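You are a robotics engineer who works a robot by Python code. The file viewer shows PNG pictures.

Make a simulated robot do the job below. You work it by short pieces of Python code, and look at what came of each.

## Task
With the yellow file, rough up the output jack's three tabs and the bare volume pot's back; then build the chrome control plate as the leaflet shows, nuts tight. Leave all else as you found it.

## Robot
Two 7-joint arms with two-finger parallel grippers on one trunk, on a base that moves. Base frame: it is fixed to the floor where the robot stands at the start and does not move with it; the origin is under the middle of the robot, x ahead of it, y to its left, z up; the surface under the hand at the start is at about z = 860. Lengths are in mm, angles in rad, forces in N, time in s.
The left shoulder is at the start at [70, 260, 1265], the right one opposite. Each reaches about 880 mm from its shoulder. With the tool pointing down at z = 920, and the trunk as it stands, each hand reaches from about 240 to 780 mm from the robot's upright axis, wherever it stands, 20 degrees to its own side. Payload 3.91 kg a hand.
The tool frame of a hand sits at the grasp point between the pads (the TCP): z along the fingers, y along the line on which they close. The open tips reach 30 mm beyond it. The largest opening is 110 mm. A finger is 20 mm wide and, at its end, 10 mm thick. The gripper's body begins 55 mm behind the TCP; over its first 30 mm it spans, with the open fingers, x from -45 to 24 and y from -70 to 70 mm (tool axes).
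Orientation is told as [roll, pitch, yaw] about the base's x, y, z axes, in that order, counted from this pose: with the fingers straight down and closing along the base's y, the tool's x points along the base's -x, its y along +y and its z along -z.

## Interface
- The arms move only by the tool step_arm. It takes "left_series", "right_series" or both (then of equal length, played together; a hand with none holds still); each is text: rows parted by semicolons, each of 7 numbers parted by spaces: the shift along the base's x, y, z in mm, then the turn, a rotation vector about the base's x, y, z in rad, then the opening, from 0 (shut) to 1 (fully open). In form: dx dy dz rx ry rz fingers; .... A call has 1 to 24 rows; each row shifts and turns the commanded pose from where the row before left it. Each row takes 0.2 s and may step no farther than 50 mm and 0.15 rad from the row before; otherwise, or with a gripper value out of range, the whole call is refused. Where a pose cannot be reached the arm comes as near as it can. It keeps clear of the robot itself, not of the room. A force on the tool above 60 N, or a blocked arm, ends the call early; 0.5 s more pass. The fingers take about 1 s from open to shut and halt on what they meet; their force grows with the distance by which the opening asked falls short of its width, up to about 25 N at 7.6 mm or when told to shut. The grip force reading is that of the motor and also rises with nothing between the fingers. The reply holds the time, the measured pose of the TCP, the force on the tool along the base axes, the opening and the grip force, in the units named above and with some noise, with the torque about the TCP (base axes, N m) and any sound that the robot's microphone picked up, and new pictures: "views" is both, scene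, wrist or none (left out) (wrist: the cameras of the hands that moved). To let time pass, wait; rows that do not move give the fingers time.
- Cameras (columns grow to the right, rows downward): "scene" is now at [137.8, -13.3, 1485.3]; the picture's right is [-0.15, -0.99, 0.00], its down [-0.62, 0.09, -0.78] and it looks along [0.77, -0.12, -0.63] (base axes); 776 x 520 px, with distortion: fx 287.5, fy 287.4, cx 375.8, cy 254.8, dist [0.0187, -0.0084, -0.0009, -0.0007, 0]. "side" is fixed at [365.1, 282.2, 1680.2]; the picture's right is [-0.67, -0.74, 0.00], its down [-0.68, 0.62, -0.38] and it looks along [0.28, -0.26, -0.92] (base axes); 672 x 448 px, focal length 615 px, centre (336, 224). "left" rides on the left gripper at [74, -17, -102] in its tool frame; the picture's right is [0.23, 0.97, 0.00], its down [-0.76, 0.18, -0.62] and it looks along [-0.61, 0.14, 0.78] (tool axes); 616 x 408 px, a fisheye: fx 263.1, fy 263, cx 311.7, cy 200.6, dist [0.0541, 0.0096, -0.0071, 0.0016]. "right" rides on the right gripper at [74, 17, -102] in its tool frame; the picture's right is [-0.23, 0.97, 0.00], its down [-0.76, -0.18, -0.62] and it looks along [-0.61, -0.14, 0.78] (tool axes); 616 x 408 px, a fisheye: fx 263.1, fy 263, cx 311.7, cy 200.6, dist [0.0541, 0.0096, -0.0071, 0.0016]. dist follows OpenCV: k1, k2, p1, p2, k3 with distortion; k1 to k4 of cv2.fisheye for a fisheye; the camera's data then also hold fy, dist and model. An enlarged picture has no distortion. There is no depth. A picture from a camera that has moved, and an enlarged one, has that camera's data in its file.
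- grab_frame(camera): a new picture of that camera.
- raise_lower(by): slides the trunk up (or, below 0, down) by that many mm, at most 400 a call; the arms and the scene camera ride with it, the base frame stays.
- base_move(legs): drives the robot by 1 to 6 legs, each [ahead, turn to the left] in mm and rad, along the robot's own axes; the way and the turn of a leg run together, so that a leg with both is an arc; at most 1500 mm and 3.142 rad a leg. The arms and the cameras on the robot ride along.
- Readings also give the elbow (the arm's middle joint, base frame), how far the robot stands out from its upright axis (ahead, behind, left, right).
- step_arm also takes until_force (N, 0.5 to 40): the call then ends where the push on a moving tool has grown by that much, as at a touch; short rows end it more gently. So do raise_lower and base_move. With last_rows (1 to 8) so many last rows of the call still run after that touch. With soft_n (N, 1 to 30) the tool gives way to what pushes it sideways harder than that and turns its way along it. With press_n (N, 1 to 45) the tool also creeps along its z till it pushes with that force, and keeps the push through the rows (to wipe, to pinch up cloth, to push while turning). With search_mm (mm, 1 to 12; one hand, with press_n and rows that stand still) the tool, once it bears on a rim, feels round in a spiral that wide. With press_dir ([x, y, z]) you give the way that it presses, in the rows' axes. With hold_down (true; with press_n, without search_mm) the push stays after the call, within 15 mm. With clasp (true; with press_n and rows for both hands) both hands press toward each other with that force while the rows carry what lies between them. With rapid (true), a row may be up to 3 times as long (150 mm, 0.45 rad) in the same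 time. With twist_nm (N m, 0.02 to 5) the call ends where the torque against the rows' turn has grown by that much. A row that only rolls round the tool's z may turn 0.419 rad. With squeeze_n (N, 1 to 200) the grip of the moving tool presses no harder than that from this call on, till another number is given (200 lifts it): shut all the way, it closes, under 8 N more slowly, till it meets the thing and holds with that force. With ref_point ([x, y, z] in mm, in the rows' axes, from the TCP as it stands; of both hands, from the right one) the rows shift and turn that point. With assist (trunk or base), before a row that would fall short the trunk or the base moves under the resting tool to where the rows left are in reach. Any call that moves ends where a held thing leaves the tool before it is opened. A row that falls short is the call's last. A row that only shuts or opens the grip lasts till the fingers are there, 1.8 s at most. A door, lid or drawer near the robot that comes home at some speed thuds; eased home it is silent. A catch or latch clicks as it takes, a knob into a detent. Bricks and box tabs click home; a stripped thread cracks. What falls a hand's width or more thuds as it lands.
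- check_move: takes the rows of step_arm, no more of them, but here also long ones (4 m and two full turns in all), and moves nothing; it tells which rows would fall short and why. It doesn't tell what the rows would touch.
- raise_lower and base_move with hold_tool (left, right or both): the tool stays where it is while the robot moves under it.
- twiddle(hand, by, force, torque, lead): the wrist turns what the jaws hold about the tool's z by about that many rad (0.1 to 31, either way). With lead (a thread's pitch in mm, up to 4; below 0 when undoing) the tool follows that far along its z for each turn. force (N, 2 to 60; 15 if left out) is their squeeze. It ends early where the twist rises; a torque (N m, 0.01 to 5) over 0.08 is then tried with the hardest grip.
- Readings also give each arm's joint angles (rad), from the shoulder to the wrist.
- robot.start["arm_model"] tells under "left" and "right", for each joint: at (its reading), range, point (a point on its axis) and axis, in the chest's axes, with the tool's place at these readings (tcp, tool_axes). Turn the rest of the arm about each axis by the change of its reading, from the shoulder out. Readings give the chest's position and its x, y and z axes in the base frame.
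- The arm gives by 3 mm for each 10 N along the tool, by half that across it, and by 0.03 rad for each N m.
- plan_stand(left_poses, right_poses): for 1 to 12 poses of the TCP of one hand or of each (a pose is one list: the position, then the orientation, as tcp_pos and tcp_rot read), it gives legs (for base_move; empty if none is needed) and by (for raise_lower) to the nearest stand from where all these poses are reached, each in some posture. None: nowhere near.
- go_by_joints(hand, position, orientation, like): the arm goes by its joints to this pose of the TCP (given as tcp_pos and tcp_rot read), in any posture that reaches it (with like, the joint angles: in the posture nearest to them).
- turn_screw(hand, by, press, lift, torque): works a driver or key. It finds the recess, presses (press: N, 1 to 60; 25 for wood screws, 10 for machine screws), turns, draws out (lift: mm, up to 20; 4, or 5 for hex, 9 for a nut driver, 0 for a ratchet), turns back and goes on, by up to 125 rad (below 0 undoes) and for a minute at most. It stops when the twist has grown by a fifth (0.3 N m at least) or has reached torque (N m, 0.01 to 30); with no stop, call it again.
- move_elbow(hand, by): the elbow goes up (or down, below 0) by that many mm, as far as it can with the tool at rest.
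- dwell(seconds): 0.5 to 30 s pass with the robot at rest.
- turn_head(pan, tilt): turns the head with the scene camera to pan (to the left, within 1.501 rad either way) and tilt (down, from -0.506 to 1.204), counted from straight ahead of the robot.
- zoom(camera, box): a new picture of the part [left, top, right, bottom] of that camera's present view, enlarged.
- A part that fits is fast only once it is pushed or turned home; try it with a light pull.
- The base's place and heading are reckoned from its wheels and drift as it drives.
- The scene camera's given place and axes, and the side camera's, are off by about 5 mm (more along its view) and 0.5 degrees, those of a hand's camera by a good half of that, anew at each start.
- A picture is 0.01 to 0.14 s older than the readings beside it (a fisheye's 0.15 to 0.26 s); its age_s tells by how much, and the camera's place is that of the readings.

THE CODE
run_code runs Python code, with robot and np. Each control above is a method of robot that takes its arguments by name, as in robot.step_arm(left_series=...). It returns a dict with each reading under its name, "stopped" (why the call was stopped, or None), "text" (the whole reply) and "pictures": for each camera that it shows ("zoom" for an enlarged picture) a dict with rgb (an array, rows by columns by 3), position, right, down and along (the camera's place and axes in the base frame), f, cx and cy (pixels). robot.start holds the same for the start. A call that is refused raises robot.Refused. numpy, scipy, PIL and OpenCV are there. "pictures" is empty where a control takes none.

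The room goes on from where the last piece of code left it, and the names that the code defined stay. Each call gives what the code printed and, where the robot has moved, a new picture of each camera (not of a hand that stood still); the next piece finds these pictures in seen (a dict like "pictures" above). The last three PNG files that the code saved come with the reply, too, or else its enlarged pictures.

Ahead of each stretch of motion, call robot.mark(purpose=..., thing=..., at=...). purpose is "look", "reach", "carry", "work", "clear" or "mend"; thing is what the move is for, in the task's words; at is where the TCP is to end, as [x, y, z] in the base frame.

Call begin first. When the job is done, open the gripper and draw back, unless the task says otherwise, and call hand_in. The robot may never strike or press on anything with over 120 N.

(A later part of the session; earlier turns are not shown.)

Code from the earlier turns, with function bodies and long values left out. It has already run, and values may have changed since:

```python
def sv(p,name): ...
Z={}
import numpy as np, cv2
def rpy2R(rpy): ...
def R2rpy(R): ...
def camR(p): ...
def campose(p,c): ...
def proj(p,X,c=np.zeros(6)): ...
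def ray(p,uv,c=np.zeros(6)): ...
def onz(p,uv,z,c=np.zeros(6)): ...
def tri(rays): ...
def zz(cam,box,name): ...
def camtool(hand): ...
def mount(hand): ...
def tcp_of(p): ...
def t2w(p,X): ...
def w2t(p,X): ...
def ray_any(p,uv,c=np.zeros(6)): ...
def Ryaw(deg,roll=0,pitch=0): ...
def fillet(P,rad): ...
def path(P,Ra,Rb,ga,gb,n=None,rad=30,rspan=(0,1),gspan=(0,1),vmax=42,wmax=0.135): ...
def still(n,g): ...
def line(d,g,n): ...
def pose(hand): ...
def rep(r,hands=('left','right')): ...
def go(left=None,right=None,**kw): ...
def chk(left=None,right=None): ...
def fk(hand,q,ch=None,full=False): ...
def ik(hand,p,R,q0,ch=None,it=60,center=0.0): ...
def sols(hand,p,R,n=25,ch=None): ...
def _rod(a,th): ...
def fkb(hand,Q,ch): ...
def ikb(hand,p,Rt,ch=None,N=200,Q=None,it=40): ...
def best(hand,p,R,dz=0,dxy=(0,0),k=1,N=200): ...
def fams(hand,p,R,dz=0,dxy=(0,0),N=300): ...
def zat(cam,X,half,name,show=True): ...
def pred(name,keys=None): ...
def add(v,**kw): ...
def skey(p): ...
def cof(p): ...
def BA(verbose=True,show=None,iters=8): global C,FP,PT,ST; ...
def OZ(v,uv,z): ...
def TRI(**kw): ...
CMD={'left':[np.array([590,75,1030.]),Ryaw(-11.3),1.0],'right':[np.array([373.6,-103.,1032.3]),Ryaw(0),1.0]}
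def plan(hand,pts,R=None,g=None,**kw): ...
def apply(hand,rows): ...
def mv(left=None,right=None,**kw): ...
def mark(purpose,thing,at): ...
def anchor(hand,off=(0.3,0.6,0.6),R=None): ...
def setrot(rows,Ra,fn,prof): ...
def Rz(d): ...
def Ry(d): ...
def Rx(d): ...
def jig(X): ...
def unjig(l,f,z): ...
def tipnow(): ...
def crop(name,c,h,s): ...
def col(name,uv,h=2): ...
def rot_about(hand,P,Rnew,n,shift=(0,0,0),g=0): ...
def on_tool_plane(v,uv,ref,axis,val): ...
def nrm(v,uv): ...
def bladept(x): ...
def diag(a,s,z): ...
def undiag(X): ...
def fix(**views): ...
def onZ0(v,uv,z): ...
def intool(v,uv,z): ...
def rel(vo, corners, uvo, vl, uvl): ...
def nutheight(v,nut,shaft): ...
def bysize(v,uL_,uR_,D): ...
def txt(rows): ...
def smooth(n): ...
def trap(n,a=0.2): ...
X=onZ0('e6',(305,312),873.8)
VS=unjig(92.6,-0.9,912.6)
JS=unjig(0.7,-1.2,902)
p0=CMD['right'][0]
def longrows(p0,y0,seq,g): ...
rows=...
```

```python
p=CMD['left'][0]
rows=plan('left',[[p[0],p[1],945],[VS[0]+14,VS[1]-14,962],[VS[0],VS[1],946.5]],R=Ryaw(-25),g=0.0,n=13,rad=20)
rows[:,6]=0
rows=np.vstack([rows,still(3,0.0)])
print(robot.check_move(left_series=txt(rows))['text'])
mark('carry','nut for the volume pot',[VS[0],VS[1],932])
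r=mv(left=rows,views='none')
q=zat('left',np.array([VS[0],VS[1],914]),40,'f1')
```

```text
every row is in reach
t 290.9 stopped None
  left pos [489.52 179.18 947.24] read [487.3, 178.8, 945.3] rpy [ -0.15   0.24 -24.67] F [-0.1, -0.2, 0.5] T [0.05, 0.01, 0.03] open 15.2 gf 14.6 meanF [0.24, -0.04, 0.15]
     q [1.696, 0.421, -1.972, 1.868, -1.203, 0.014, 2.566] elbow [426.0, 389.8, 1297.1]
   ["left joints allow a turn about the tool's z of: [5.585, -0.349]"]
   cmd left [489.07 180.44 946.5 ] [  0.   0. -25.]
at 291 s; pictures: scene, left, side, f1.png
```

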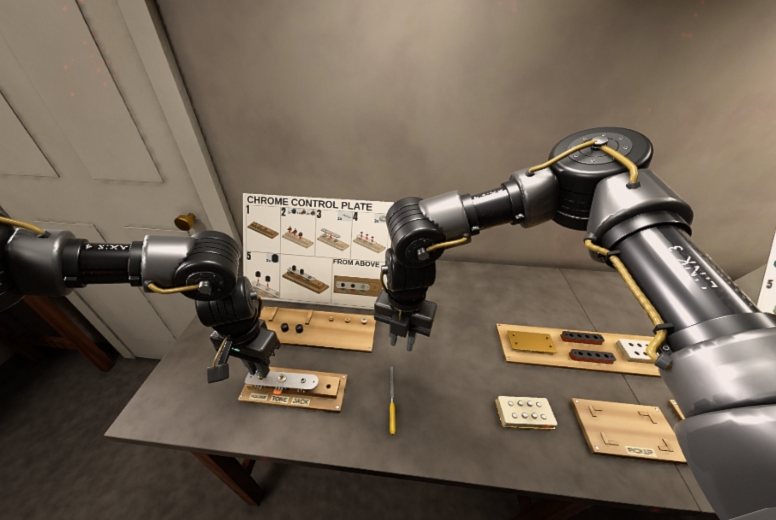

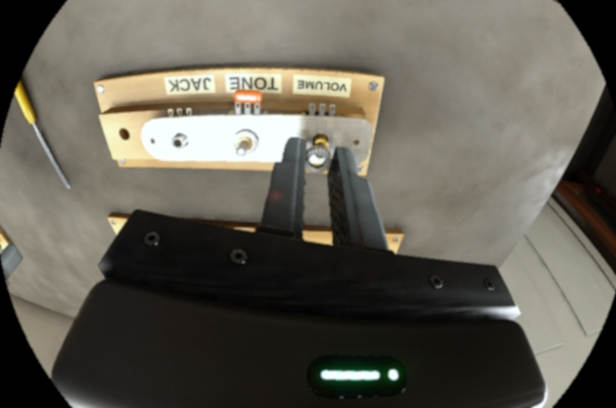

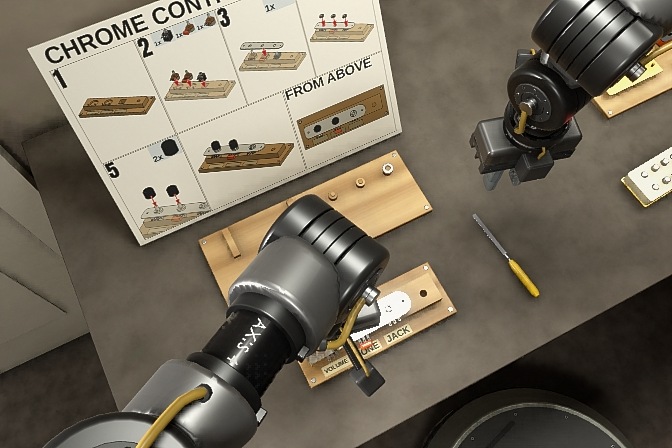

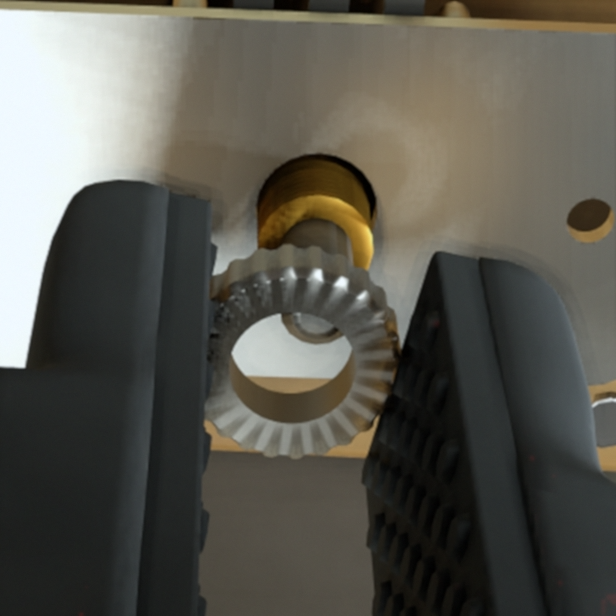

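```python
nt=intool('f1',(293,367),27); print('nut',nt, t2w(Z['f1'],nt))
s=onZ0('f1',(315,319),912.6); print('shaft',s,w2t(Z['f1'],s))
for z in (900,901,902):
    b=onZ0('f1',(315,246),z); print('bush',b,w2t(Z['f1'],b))
print(bysize('f1',(257,246),(373,246),9.5))
```

```text
nut [-0.31  0.11 27.  ] [[489.72 179.13 920.24]]
shaft [490.17 180.89 912.6 ] [[-0.02  1.92 34.64]]
bush [490.23 181.16 900.  ] [[-0.02  2.23 47.24]]
bush [489.74 181.23 901.  ] [[ 0.46  2.08 46.24]]
bush [489.25 181.29 902.  ] [[ 0.93  1.93 45.24]]
(array([489.33, 181.28, 901.85]), array([ 0.86,  1.95, 45.4 ]), np.float64(162.58489308220172))
at 291 s; pictures: none, as the robot has not moved
```

```python
rows=np.zeros((9,7))
rows[0,:3]=[0.1,1.1,-0.5]; rows[1,:3]=[0.1,0.8,-1.0]; rows[2,2]=-1.5; rows[3:6,2]=-2.5
r=mv(left=rows,until_force=3,views='none')
q=zat('left',np.array([VS[0],VS[1],907]),40,'f2')
```

```text
t 292.9 stopped None
  left pos [489.02 182.41 937.05] read [488.7, 181.8, 936.9] rpy [ -0.1    0.32 -24.67] F [0.3, 0.0, -0.1] T [0.02, 0.03, 0.03] open 15.2 gf 15.0 meanF [-0.04, 0.27, 0.11]
     q [1.677, 0.424, -1.979, 1.861, -1.194, -0.005, 2.553] elbow [424.9, 390.9, 1285.9]
   ["left joints allow a turn about the tool's z of: [5.585, -0.524]"]
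   cmd left [489.27 182.34 936.  ] [  0.   0. -25.]
at 293 s; pictures: scene, left, side, f2.png
```

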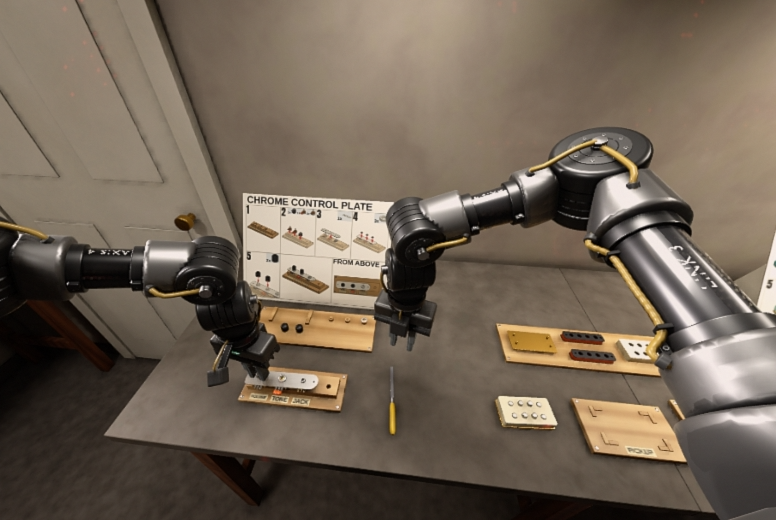

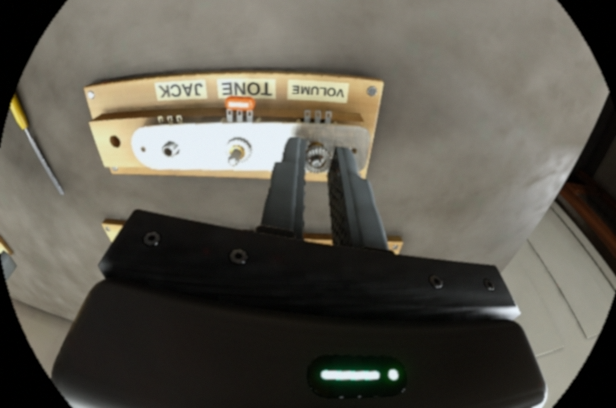

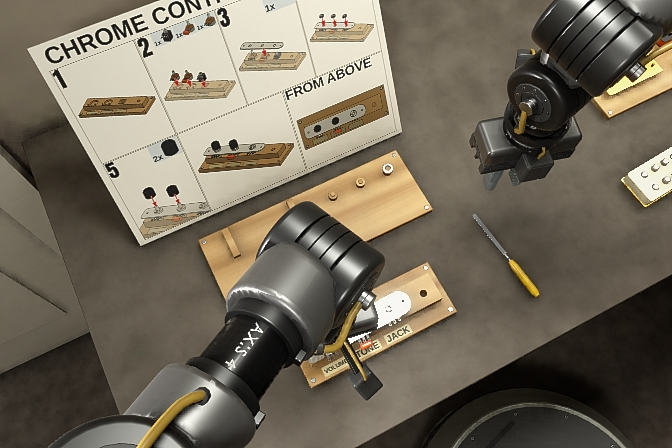

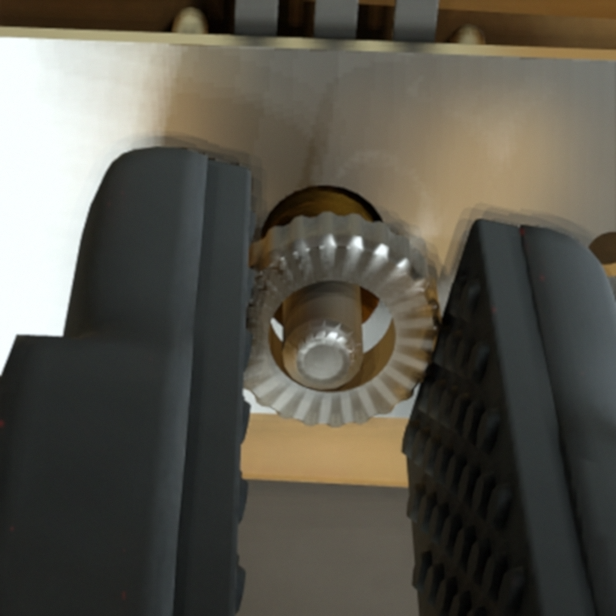

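```python
nt=intool('f2',(332,336),27); print('nut',nt, t2w(Z['f2'],nt))
s=onZ0('f2',(322,362),912.6); print('shaft',s,w2t(Z['f2'],s))
print(onZ0('f2',(323,243),896))
```

```text
nut [-0.37  0.08 27.  ] [[489.24 182.35 910.05]]
shaft [489.79 181.46 912.6 ] [[-1.24 -0.5  24.45]]
[488.69 181.92 896.  ]
at 293 s; pictures: none, as the robot has not moved
```

```python
rows=np.zeros((8,7))
rows[0,:3]=[0.3,-0.5,-0.8]; rows[1,:3]=[0.2,-0.4,-1.0]; rows[2:8,2]=-1.0
r=mv(left=rows,until_force=3,views='none')
q=zat('left',np.array([VS[0],VS[1],905]),40,'f3')
```

```text
t 295.2 stopped stopped in row 8 (left hand): the force on the tool changed by as much as was asked; the commanded pose now lies on the row's line, as far along as the tool got
  left pos [490.1  181.18 929.37] read [489.8, 181.7, 929.7] rpy [ -0.13   0.38 -24.69] F [-1.2, 0.0, 0.2] T [-0.03, 0.02, -0.01] open 15.2 gf 14.9 meanF None
     q [1.662, 0.421, -1.983, 1.845, -1.189, -0.014, 2.545] elbow [426.8, 389.2, 1283.8]
   ["left joints allow a turn about the tool's z of: [5.585, -0.524]", "stopped in row 8 (left hand): the force on the tool changed by as much as was asked; the commanded pose now lies on the row's line, as far along as the tool got"]
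   cmd left [489.77 181.44 928.2 ] [  0.   0. -25.]
at 295 s; pictures: scene, left, side, f3.png
```

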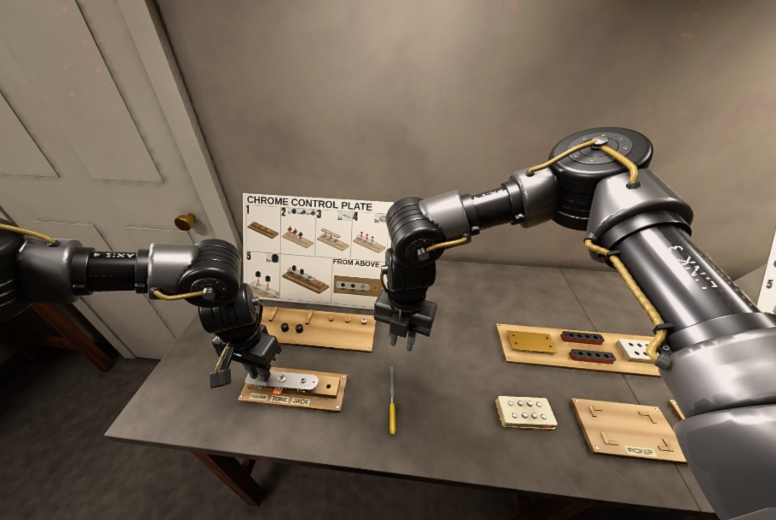

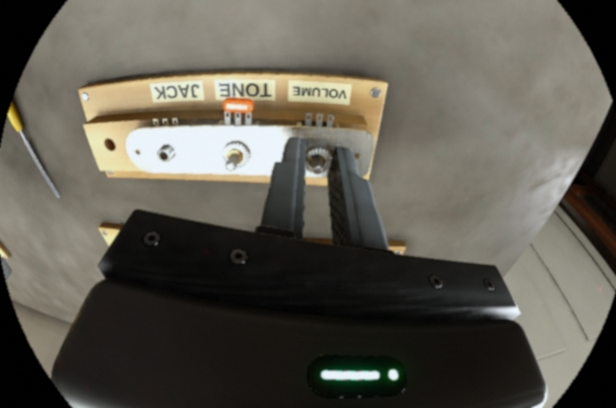

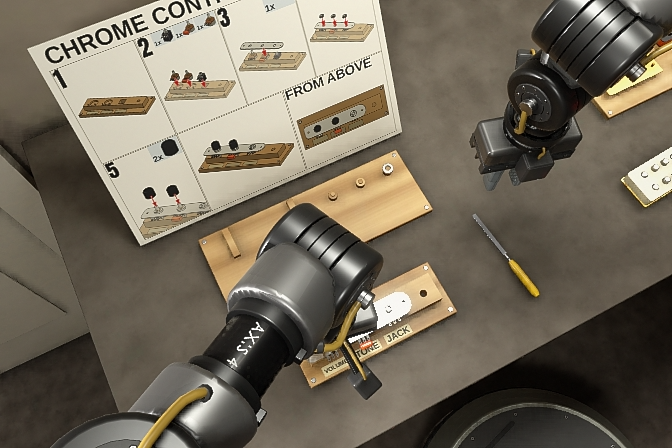

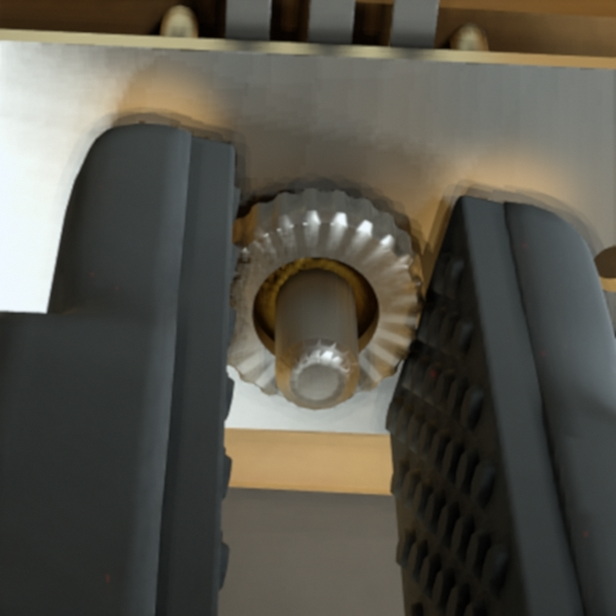

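```python
mark('work','nut on the volume pot',[490.0,181.2,927])
rows=np.zeros((13,7)); rows[:,5]=-0.40
r=mv(left=rows,press_n=3,twist_nm=0.15,views='none')
q=zat('left',np.array([VS[0],VS[1],905]),40,'f4')
```

```text
t 298.5 stopped None
  left pos [489.94 180.54 928.35] read [489.0, 180.7, 928.7] rpy [-0.17  0.39 37.03] F [0.2, -1.4, 3.6] T [-0.04, -0.02, 0.01] open 15.2 gf 14.6 meanF None
     q [1.869, 0.291, -2.367, 1.881, -0.815, 0.079, -2.564] elbow [430.2, 349.1, 1350.0]
   ["left joints allow a turn about the tool's z of: [0.524, -5.585]"]
   cmd left [489.77 181.44 928.2 ] [ 0.    0.   37.06]
at 299 s; pictures: scene, left, side, f4.png
```

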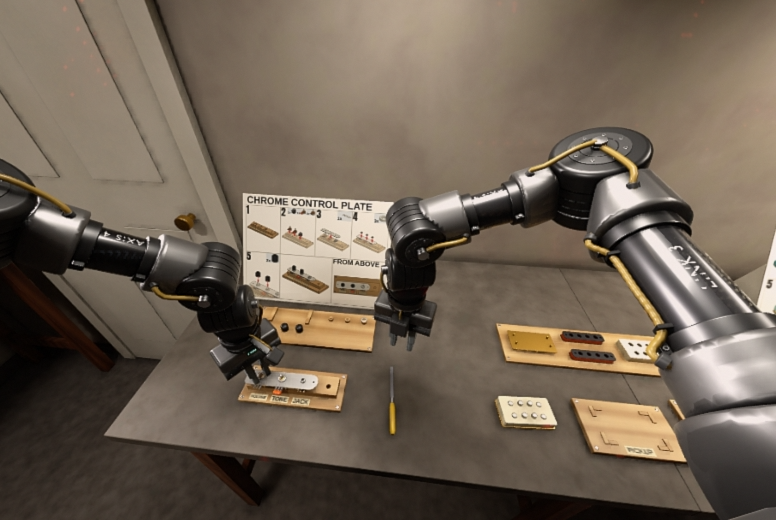

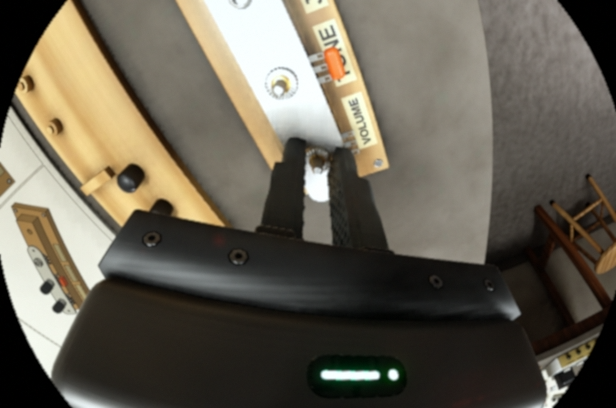

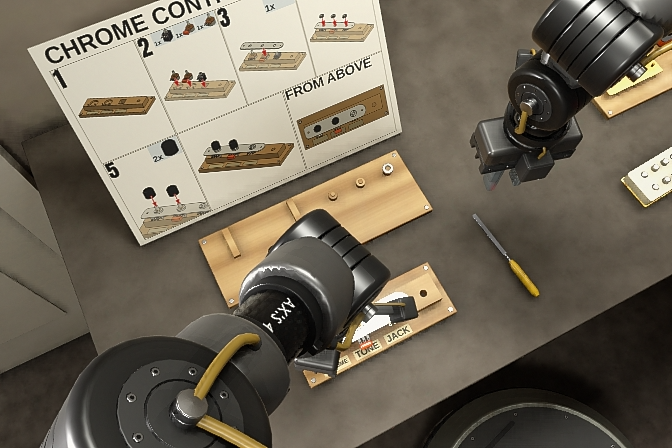

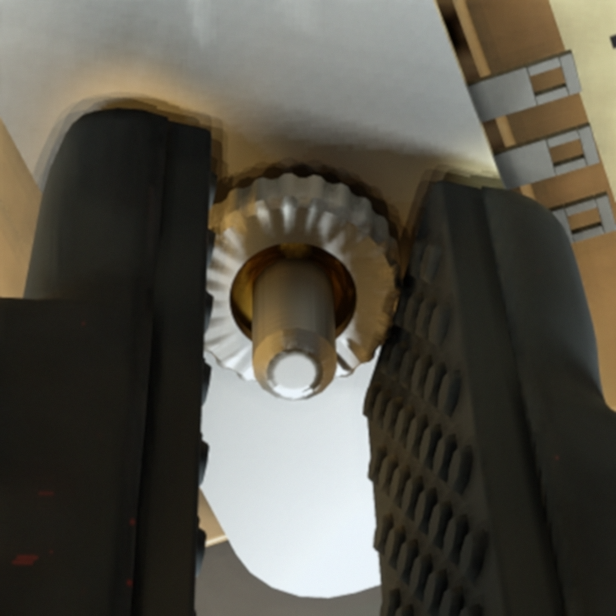

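```python
print(nutheight('f4',(293,297),(294,373)))
r=robot.twiddle(hand='left',by=22,force=18,torque=0.3,lead=0.35)
print(r['text'])
print(pose('left'))
q=zat('left',np.array([VS[0],VS[1],903]),36,'f5')
```

```text
(np.float64(902.136971134545), array([ 0.15, -0.07, 26.21]), array([-0.05,  0.04]))
clock: 359.7
left_tcp_pos: [488.3, 180.7, 927.4]
left_tcp_rot: [0.003, 0.007, 0.457]
left_force: [0.1, 0.0, -0.3]
left_mean force: [0.25, 0.12, -0.02]
left_ft_torque: [-0.01, 0.0, -0.01]
left_opening: 24.6
left_gripper_force: 0.0
left_joint angles: [1.517, 0.452, -1.763, 1.81, -1.375, -0.091, -2.901]
left_elbow: [421.8, 397.7, 1244.4]
right_tcp_pos: [482.4, -124.6, 983.4]
right_tcp_rot: [0.0, -0.002, 2.618]
right_force: [0.0, 0.0, -0.5]
right_mean force: [0.1, 0.14, -0.24]
right_ft_torque: [-0.02, 0.01, 0.03]
right_opening: 25.1
right_gripper_force: 0.1
right_joint angles: [1.787, 0.283, -1.976, 1.874, -1.183, 0.099, 0.52]
right_elbow: [435.7, -340.3, 1337.8]
trunk travel left (down, up): [-774.0, 166.0]
robot x, y, heading: [1.2, 0.5, -0.002]
stands out: [563.0, 284.0, 465.0, 407.0]
chest position: [0.7, 0.2, 1268.4]
chest axes: [[1.0, 0.0, -0.0002], [0.0, 1.0, 0.0001], [0.0002, -0.0001, 1.0]]
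head pan, tilt: [-0.152, 0.675]
fingers rolled: 19.024
strokes: 7
(array([489.95, 181.5 , 927.76]), array([[-0.9 , -0.44, -0.01],
       [-0.44,  0.9 , -0.  ],
       [ 0.01,  0.  , -1.  ]]))
at 360 s; pictures: scene, left, side, f5.png
```

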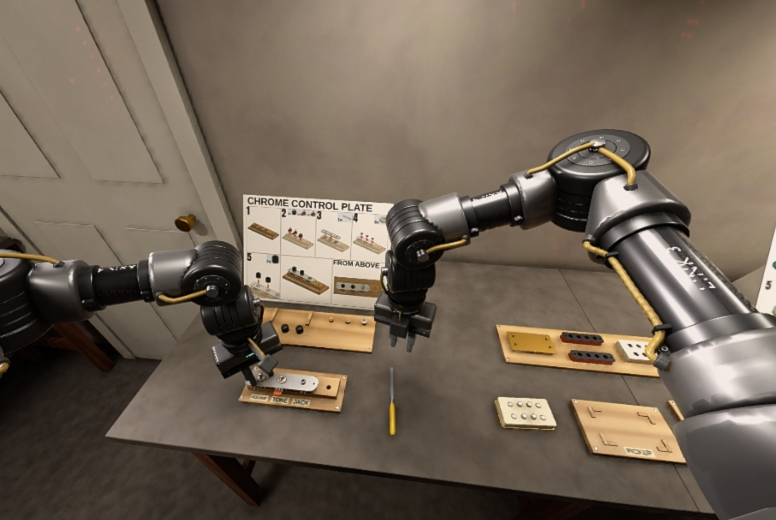

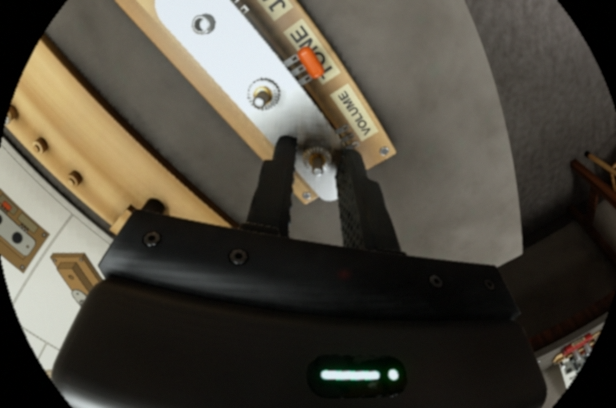

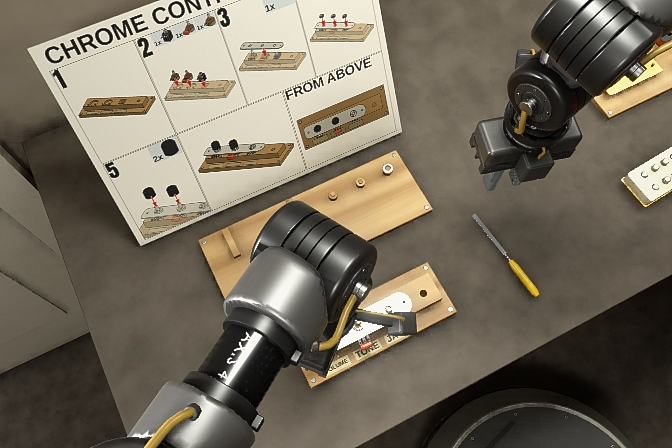

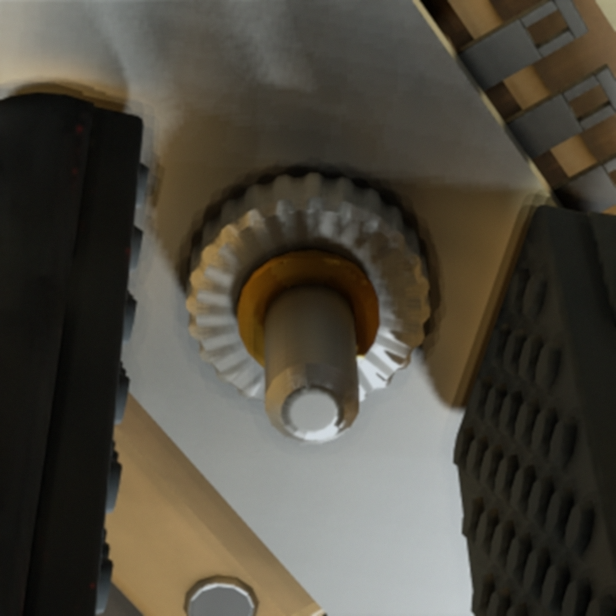

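```python
print(nutheight('f5',(309,305),(311,410)))
r=robot.step_arm(left_series='0 0 -0.8 0 0 0 %.4f'%(25/110),views='none')
print(r['left_tcp_pos'],r['left_force'])
r=robot.twiddle(hand='left',by=15,force=20,torque=0.3,lead=0.15)
print(r['text'])
print(pose('left'))
q=zat('left',np.array([VS[0],VS[1],903]),36,'f6')
```

```text
(np.float64(899.5008961814875), array([ 0.09,  0.01, 28.26]), array([-0.09,  0.1 ]))
[489.6, 180.0, 925.8] [1.2, 0.6, -0.4]
clock: 390.3
left_tcp_pos: [489.0, 181.4, 927.2]
left_tcp_rot: [-0.001, -0.011, -3.012]
left_force: [-0.1, -0.1, 0.8]
left_mean force: [-0.18, -0.02, -0.01]
left_ft_torque: [-0.01, 0.0, 0.0]
left_opening: 24.6
left_gripper_force: 0.0
left_joint angles: [1.461, 0.461, -1.653, 1.803, -1.468, -0.115, -0.103]
left_elbow: [419.6, 399.6, 1220.5]
right_tcp_pos: [482.4, -124.6, 983.4]
right_tcp_rot: [0.0, -0.002, 2.618]
right_force: [-0.1, -0.6, 0.7]
right_mean force: [-0.08, 0.07, -0.04]
right_ft_torque: [0.02, 0.0, 0.01]
right_opening: 25.1
right_gripper_force: 0.0
right_joint angles: [1.798, 0.284, -1.97, 1.878, -1.189, 0.11, 0.522]
right_elbow: [436.1, -340.4, 1333.7]
trunk travel left (down, up): [-772.0, 168.0]
robot x, y, heading: [1.2, 0.5, -0.002]
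stands out: [588.0, 284.0, 464.0, 407.0]
chest position: [0.5, 0.8, 1260.9]
chest axes: [[1.0, 0.0, -0.0002], [0.0, 1.0, 0.0], [0.0002, 0.0, 1.0]]
head pan, tilt: [-0.152, 0.675]
fingers rolled: 3.159
strokes: 4
stopped: it turns too hard, or the strokes slip, at about 0.17 N m
(array([488.53, 180.87, 927.02]), array([[ 0.99,  0.13, -0.01],
       [ 0.13, -0.99, -0.  ],
       [-0.01, -0.  , -1.  ]]))
at 390 s; pictures: scene, left, side, f6.png
```

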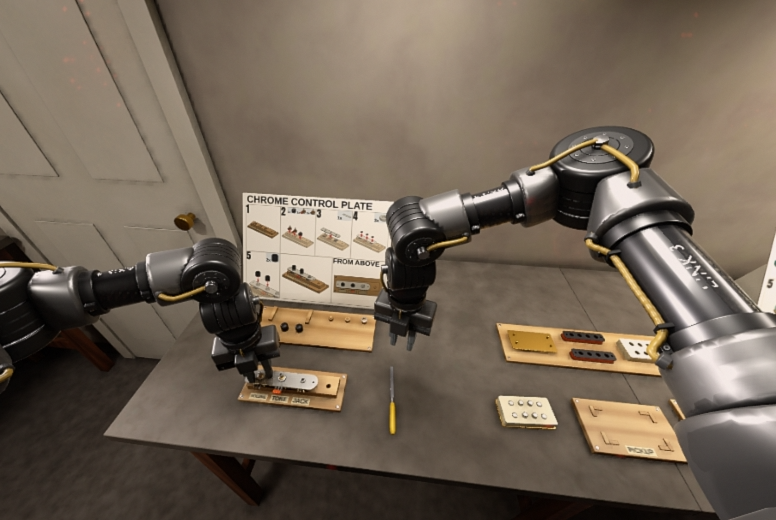

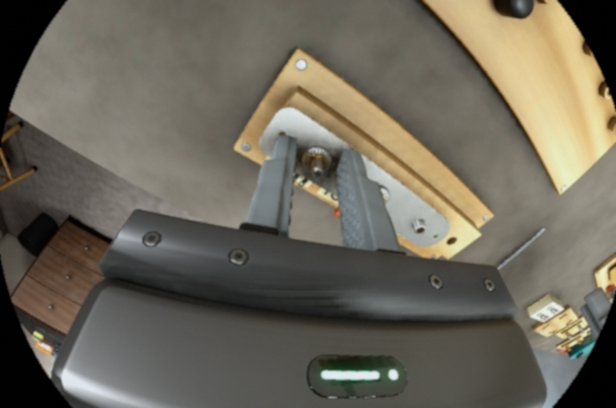

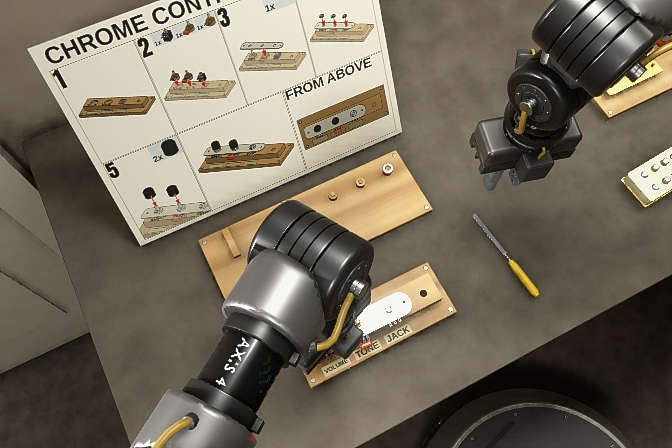

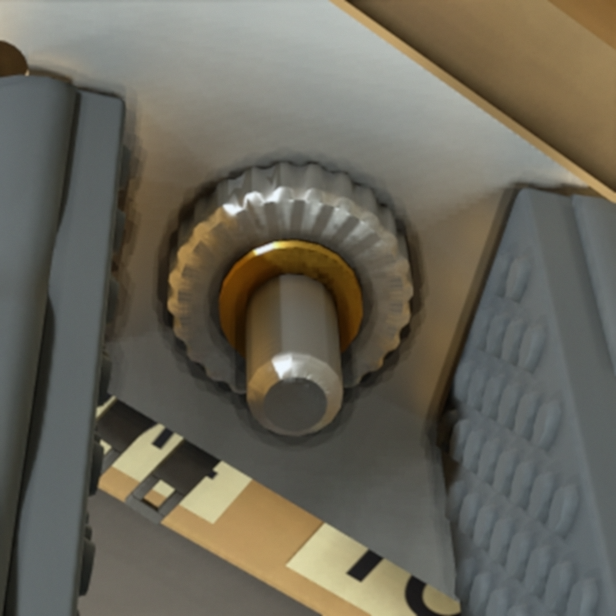

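```python
print(nutheight('f6',(291,292),(294,402)))
for z in (885,887,889):
    print(z,onZ0('e4',(229,270),z),onZ0('e4',(437,168),z))
print('base',onZ0('e4',(234,297),870),onZ0('e4',(440,197),870))
print(bysize('e4',(171,275),(290,275),20)[0])
CMD['left']=[np.array([488.8,181.1,927.1]),Ryaw(-172.6),25/110]
K1=np.array([629,148.]);K2=np.array([620,111.])
def padrows(a,n): 
    g=a[-1,6]; return np.vstack([a]+[np.r_[np.zeros(6),g]]*(n-len(a))) if n>len(a) else a
L=longrows(CMD['left'][0],-172.6,[([488.8,181.1,960],-160),([629,148,940],-105),([629,148,908],-105)],0.3)
for y1,y2 in ((330,330),(300,300),(270,270),(200,200),(150,150)):
    Rr=longrows(CMD['right'][0],150,[([560,-90,975],y1),([620,-57,935],y1),([620,-57,909],y1),([620,-57,960],y1),([JS[0],JS[1],960],y2),([JS[0],JS[1],926],y2),([JS[0],JS[1],926],30)],0.2)
    n=max(len(L),len(Rr))
    r=robot.check_move(left_series=txt(padrows(L,n)),right_series=txt(padrows(Rr,n))); print(y1,y2,len(Rr),r['text'])
```

```text
(np.float64(899.3390307315454), array([ 0.08, -0.05, 27.68]), array([-0.01,  0.04]))
885 [629.07 148.65 885.  ] [619.84 111.24 885.  ]
887 [628.4  148.99 887.  ] [619.2  111.67 887.  ]
889 [627.74 149.33 889.  ] [618.56 112.1  889.  ]
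base [629.79 148.57 870.  ] [620.32 111.04 870.  ]
[633.91 146.11 867.81]
330 330 12 every row is in reach
300 300 11 every row is in reach
270 270 10 every row is in reach
200 200 9 every row is in reach
150 150 8 every row is in reach
at 390 s; pictures: scene, side
```

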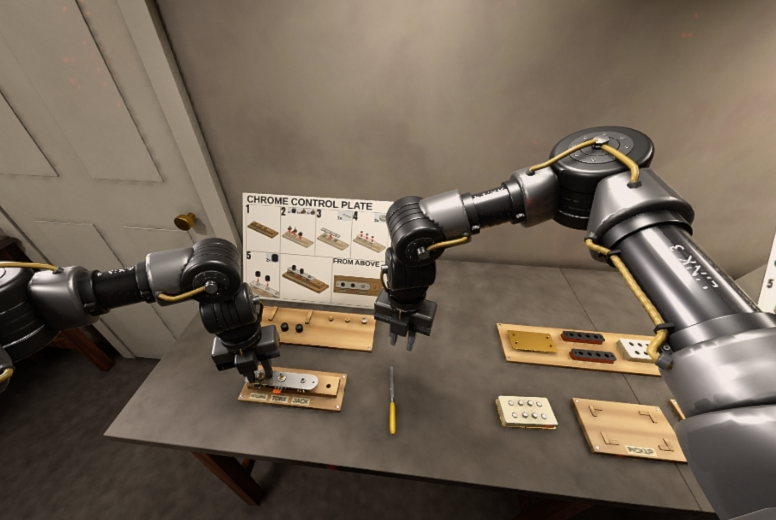

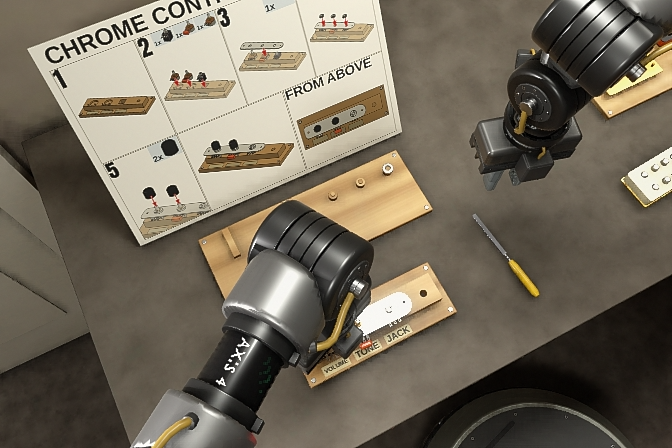

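```python
K1=np.array([629.3,148.6]);K2=np.array([620.0,111.2])
n=18
L=plan('left',[[488.8,181.1,966],[K1[0]-22,K1[1]+5,958],[K1[0],K1[1],930]],g=31/110,n=n,rad=16)
setrot(L,None,lambda a:Ryaw(-172.6+a*67.6),trap(n,0.3))
Rr=plan('right',[[595,-69,972],[619.9,-57.3,932]],g=24/110,n=n,rad=25)
setrot(Rr,None,lambda a:Ryaw(150+a*187),np.r_[trap(n-2,0.2),1,1])
L=np.vstack([L,still(3,31/110)]); Rr=np.vstack([Rr,still(3,24/110)])
print(np.round(np.cumsum(L[:7,:3],0),1))
r=robot.check_move(left_series=txt(L),right_series=txt(Rr)); print(r['text'])
if 'every row' in r['text']:
    mark('reach','nut for the output jack (right hand), knob for the volume pot (left hand)',[619.9,-57.3,909.2])
    r=mv(left=L,right=Rr,views='none',rapid=True)
    q=zat('left',np.array([K1[0],K1[1],885]),50,'g1')
    q=zat('right',np.array([619.9,-57.3,885]),50,'g2')
    q=zat('scene',unjig(46.3,-1.2,900),40,'g3')
```

```text
[[ 0.   0.   4.1]
 [ 0.   0.  10.3]
 [ 0.   0.  18.3]
 [ 0.5 -0.1 28. ]
 [ 6.8 -1.6 36.6]
 [18.9 -4.4 37.6]
 [32.1 -7.4 36.7]]
every row is in reach
t 394.6 stopped None
  left pos [629.35 148.35 929.13] read [629.5, 148.7, 929.1] rpy [  -0.1    -0.28 -105.31] F [-0.2, 0.5, 0.1] T [0.0, 0.02, -0.03] open 30.9 gf 0.0 meanF [0.26, -0.09, 0.46]
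     q [1.599, 0.147, -1.974, 1.051, -1.23, 0.225, 0.667] elbow [452.2, 288.4, 1265.5]
  right pos [623.85 -57.88 929.19] read [623.2, -56.3, 930.6] rpy [ -0.1    0.19 -23.09] F [-0.1, 0.8, -0.2] T [-0.01, 0.0, -0.05] open 23.5 gf 0.1 meanF [-0.17, -0.09, 0.08]
     q [1.751, -0.143, -2.449, 1.068, -0.803, 0.557, -2.951] elbow [439.7, -189.6, 1309.4]
   ["left joints allow a turn about the tool's z of: [4.014, -2.443]", "right joints allow a turn about the tool's z of: [6.283, -0.175]"]
   cmd left [629.3 148.6 930. ] [   0.    0. -105.]
   cmd right [619.9 -57.3 932. ] [  0.   0. -23.]
at 395 s; pictures: scene, right, left, side, g1.png, g2.png, g3.png
```

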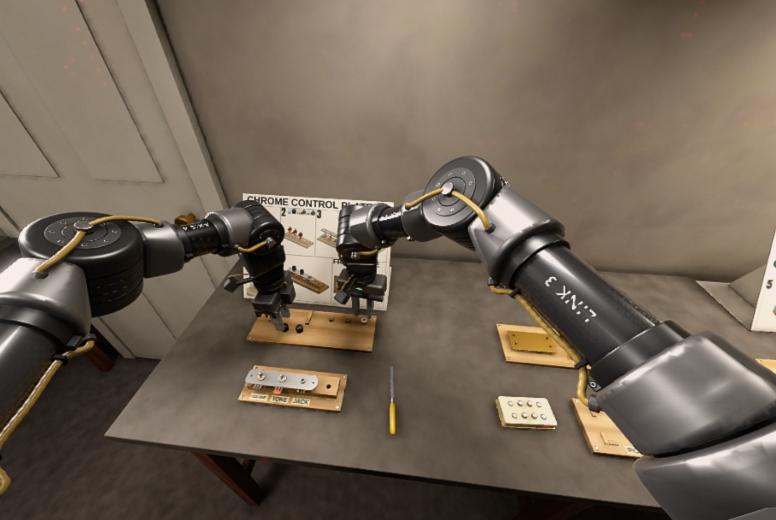

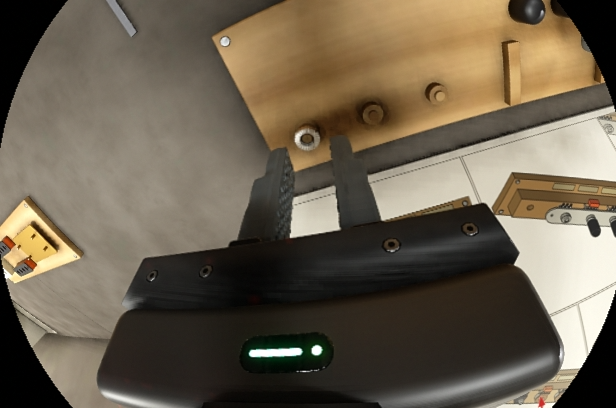

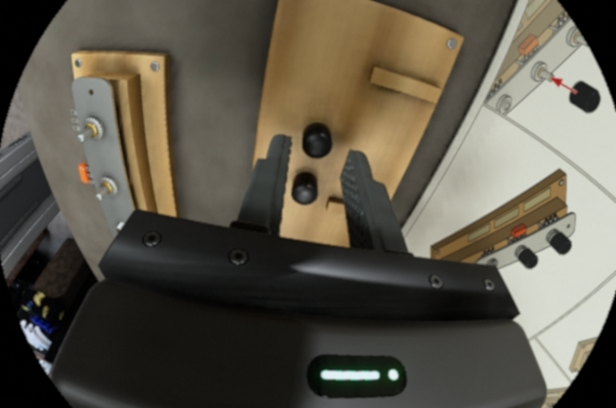

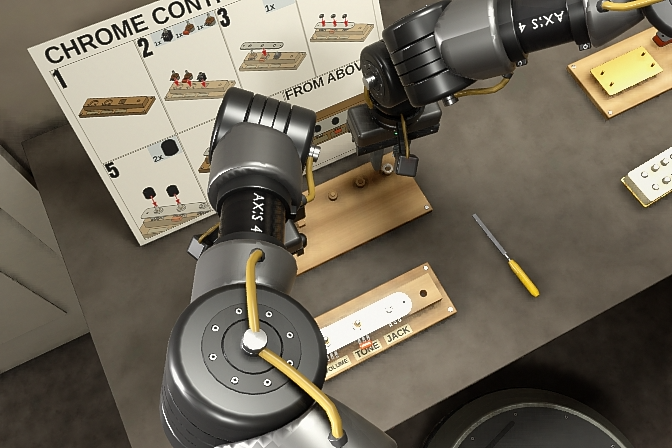

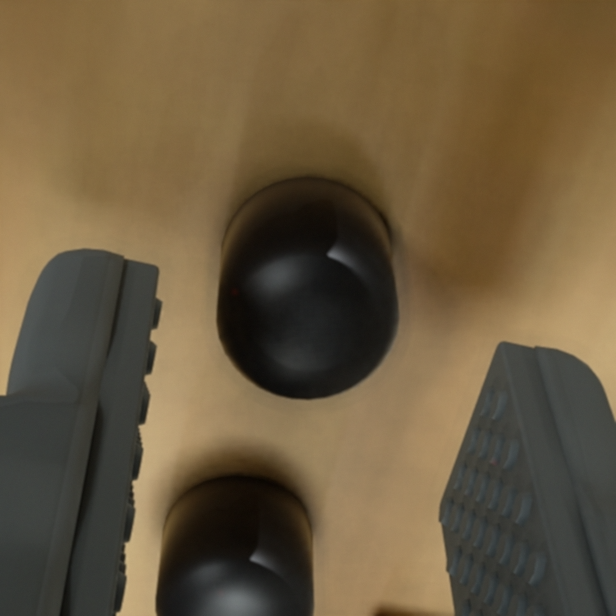

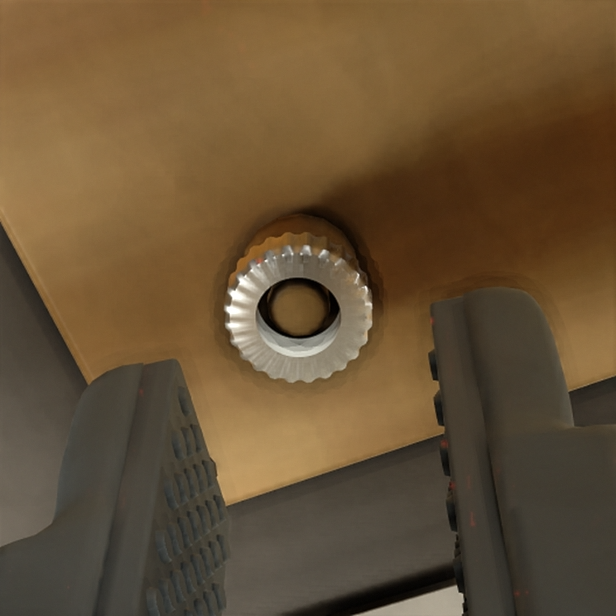

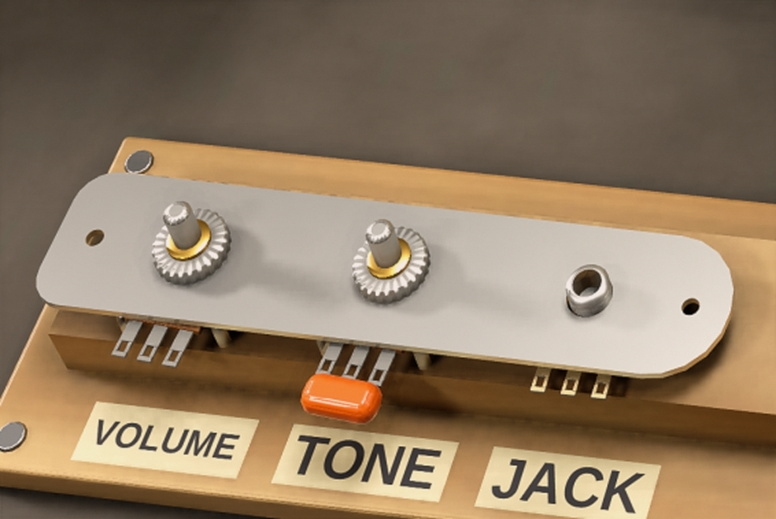

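```python
t,Rm=tcp_of(Z['g1'])
a=onZ0('g1',(310,177),870); print('base edge',a,w2t(Z['g1'],a))
for z in (884,886,888):
    a=onZ0('g1',(307,399),z); l=onZ0('g1',(217,315),z); r_=onZ0('g1',(398,318),z); print(z,w2t(Z['g1'],a),w2t(Z['g1'],l),w2t(Z['g1'],r_))
print(w2t(Z['g1'],np.r_[K1,880]))
t,Rm=tcp_of(Z['g2']); print('right',t)
for z in (881,882,883):
    a=onZ0('g2',(299,316),z); print(a,w2t(Z['g2'],a))
print(bysize('g2',(224,316),(373,312),16))
```

```text
base edge [630.14 158.34 870.  ] [[10.13 -1.77 59.09]]
884 [[-8.57  2.36 45.17]] [[-1.12 -9.13 45.15]] [[ 2.91  9.25 45.1 ]]
886 [[-7.48  2.06 43.17]] [[-0.13 -9.27 43.15]] [[ 3.84  8.85 43.1 ]]
888 [[-6.39  1.76 41.16]] [[ 0.86 -9.42 41.14]] [[ 4.77  8.46 41.09]]
[[ 0.47 -0.02 49.13]]
right [623.85 -57.88 929.19]
[619.94 -58.58 881.  ] [[ 3.16 -2.1  48.2 ]]
[619.57 -58.29 882.  ] [[ 3.62 -1.98 47.2 ]]
[619.2 -58.  883. ] [[ 4.08 -1.86 46.2 ]]
(array([618.66, -57.65, 883.88]), array([ 4.72, -1.75, 45.33]), np.float64(167.0736338024376))
at 395 s; pictures: none, as the robot has not moved
```

```python
n=7
w=np.diff(smooth(n))
L=np.zeros((n+3,7)); L[:,6]=31/110; L[:n,2]=-23.5*w; L[:3,0]=0.05; L[:3,1]=0.15
Rr=np.zeros((n+3,7)); Rr[:,6]=24/110; Rr[:n,2]=-21.0*w; Rr[:4,0]=-4.3*np.diff(smooth(4)); Rr[:4,1]=-0.4/4
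r=mv(left=L,right=Rr,views='none')
q=zat('left',np.array([K1[0],K1[1],883]),50,'g4')
q=zat('right',np.array([619.6,-58.2,881]),40,'g5')
```

```text
t 396.7 stopped None
  left pos [629.25 145.93 906.75] read [630.8, 147.6, 905.6] rpy [  -0.1    -0.3  -105.38] F [-0.9, 0.4, -1.0] T [0.01, -0.03, 0.0] open 30.9 gf 0.1 meanF [0.08, 0.26, -0.13]
     q [1.557, 0.133, -1.988, 1.012, -1.203, 0.211, 0.653] elbow [446.9, 279.4, 1250.0]
  right pos [619.4  -56.34 908.35] read [618.9, -55.8, 909.3] rpy [ -0.11   0.15 -23.1 ] F [0.3, -0.1, 0.3] T [0.0, 0.0, 0.0] open 23.5 gf 0.0 meanF [-0.06, 0.07, -0.1]
     q [1.714, -0.145, -2.456, 1.066, -0.787, 0.525, -2.944] elbow [438.8, -185.4, 1294.8]
   ["left joints allow a turn about the tool's z of: [4.014, -2.443]", "right joints allow a turn about the tool's z of: [6.283, -0.175]"]
   cmd left [629.45 149.05 906.5 ] [   0.    0. -105.]
   cmd right [615.6 -57.7 911. ] [  0.   0. -23.]
at 397 s; pictures: scene, right, left, side, g4.png, g5.png
```

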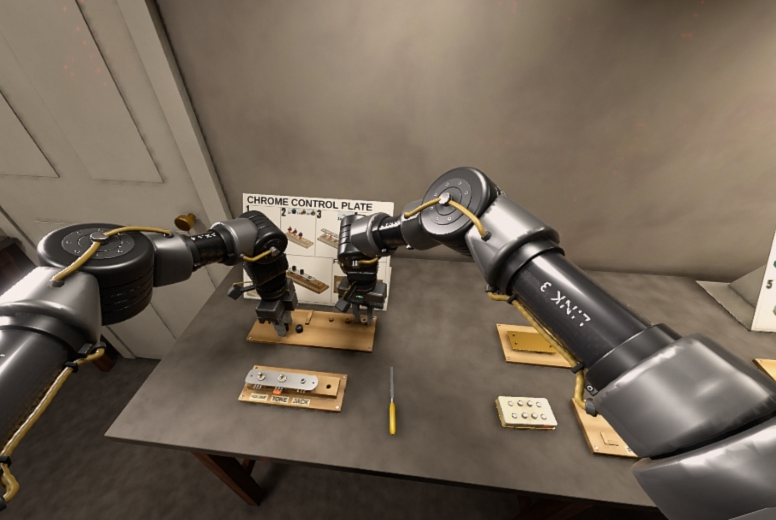

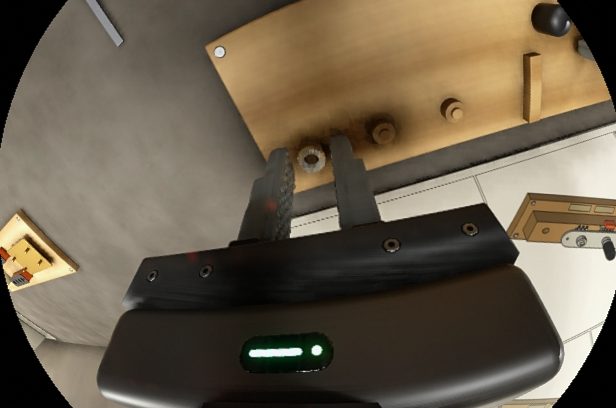

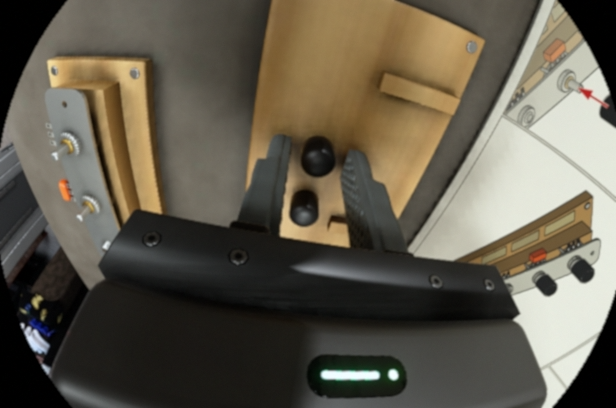

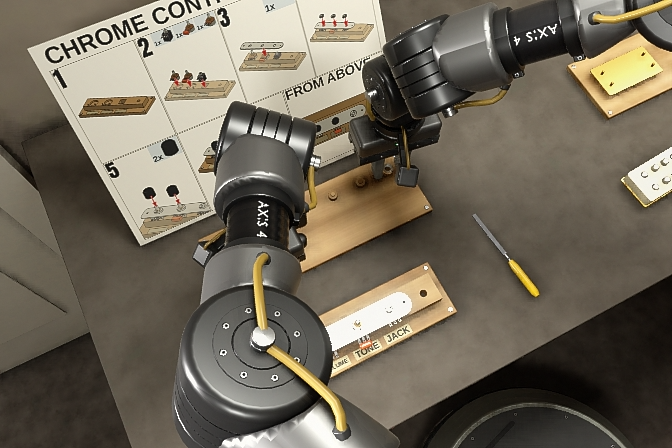

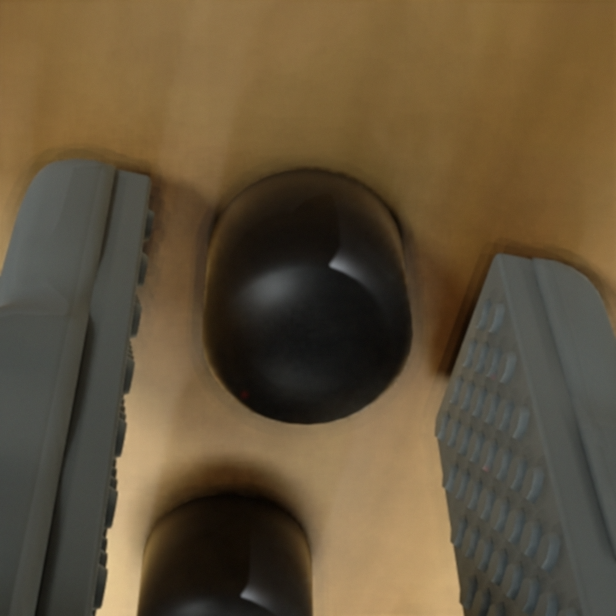

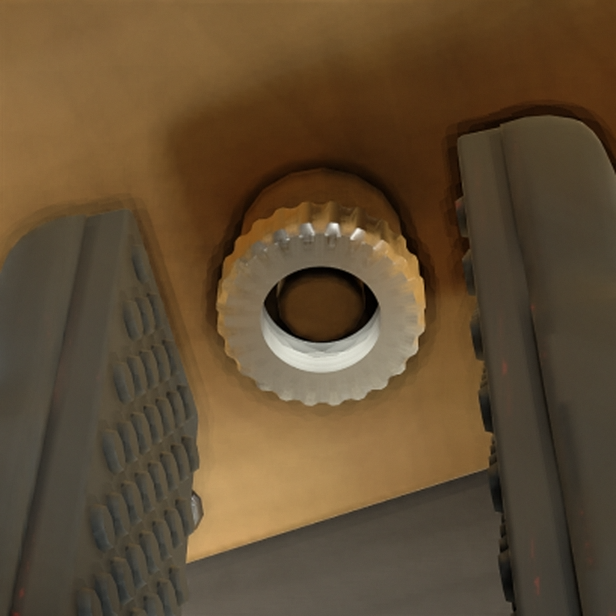

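```python
print(bysize('g5',(217,316),(426,313),16))
print('left ref',bysize('e6',(196,308),(413,308),16)[1])
for z in (881.6,):
    a=onZ0('g5',(321,320),z); print(a,w2t(Z['g5'],a))
for z in (26,27,28,29,30): print(intool('g5',(321,320),z))
print(TRI(g2=(299,316),g5=(321,320)))
a=onZ0('g4',(308,168),870); print('base edge',w2t(Z['g4'],a))
a=onZ0('g4',(306,423),884); print(w2t(Z['g4'],a))
# right fingertip corners
print(intool('g5',(133,208),30.3),intool('g5',(459,138),30.3))
print(intool('e6',(160,131),30.3),intool('e6',(497,209),30.3))
```

```text
(array([619.38, -56.45, 882.49]), array([-0.09, -0.06, 25.85]), np.float64(151.7638690151741))
left ref [ 0.31  0.17 26.6 ]
[620.16 -57.07 881.6 ] [[-1.05 -0.32 26.74]]
[-0.63 -0.22 26.  ]
[-1.2  -0.35 27.  ]
[-1.76 -0.47 28.  ]
[-2.32 -0.6  29.  ]
[-2.88 -0.72 30.  ]
[620.44 -58.12 880.39]
base edge [[11.04 -2.   36.7 ]]
[[-7.86  2.31 22.79]]
[  9.68 -12.53  30.3 ] [ 9.69 12.7  30.3 ]
[  9.85 -12.77  30.3 ] [ 9.53 12.47 30.3 ]
at 397 s; pictures: none, as the robot has not moved
```

```python
L=np.zeros((5,7)); L[0,:3]=[0.3,1.2,-0.5]; L[0,6]=28/110; L[1,6]=25/110
Rr=np.zeros((5,7)); Rr[0,:3]=[1.0,-0.7,-0.5]; Rr[0,6]=24/110; Rr[1,6]=20/110
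r=mv(left=L,right=Rr,squeeze_n=15,views='none')
q=zat('left',np.array([K1[0],K1[1],883]),50,'g6')
q=zat('right',np.array([619.6,-58.2,881]),40,'g7')
```

```text
t 398.2 stopped None
  left pos [630.34 147.83 905.43] read [630.4, 147.6, 904.7] rpy [  -0.15   -0.37 -105.37] F [0.1, 0.9, -0.5] T [0.01, 0.01, -0.01] open 18.3 gf 13.1 meanF [0.26, 0.02, 0.07]
     q [1.557, 0.133, -1.988, 1.009, -1.201, 0.213, 0.649] elbow [449.4, 283.1, 1245.9]
  right pos [620.73 -57.34 907.84] read [620.9, -56.4, 908.3] rpy [ -0.27   0.11 -23.13] F [0.9, 0.4, 1.0] T [0.03, 0.0, 0.01] open 14.7 gf 13.9 meanF [0.23, -0.29, 0.0]
     q [1.71, -0.148, -2.459, 1.056, -0.785, 0.532, -2.95] elbow [442.5, -185.7, 1288.2]
   ["left joints allow a turn about the tool's z of: [4.014, -2.443]", "right joints allow a turn about the tool's z of: [6.283, 0.0]"]
   cmd left [629.75 150.25 906.  ] [   0.    0. -105.]
   cmd right [616.6 -58.4 910.5] [  0.   0. -23.]
at 398 s; pictures: scene, right, left, side, g6.png, g7.png
```

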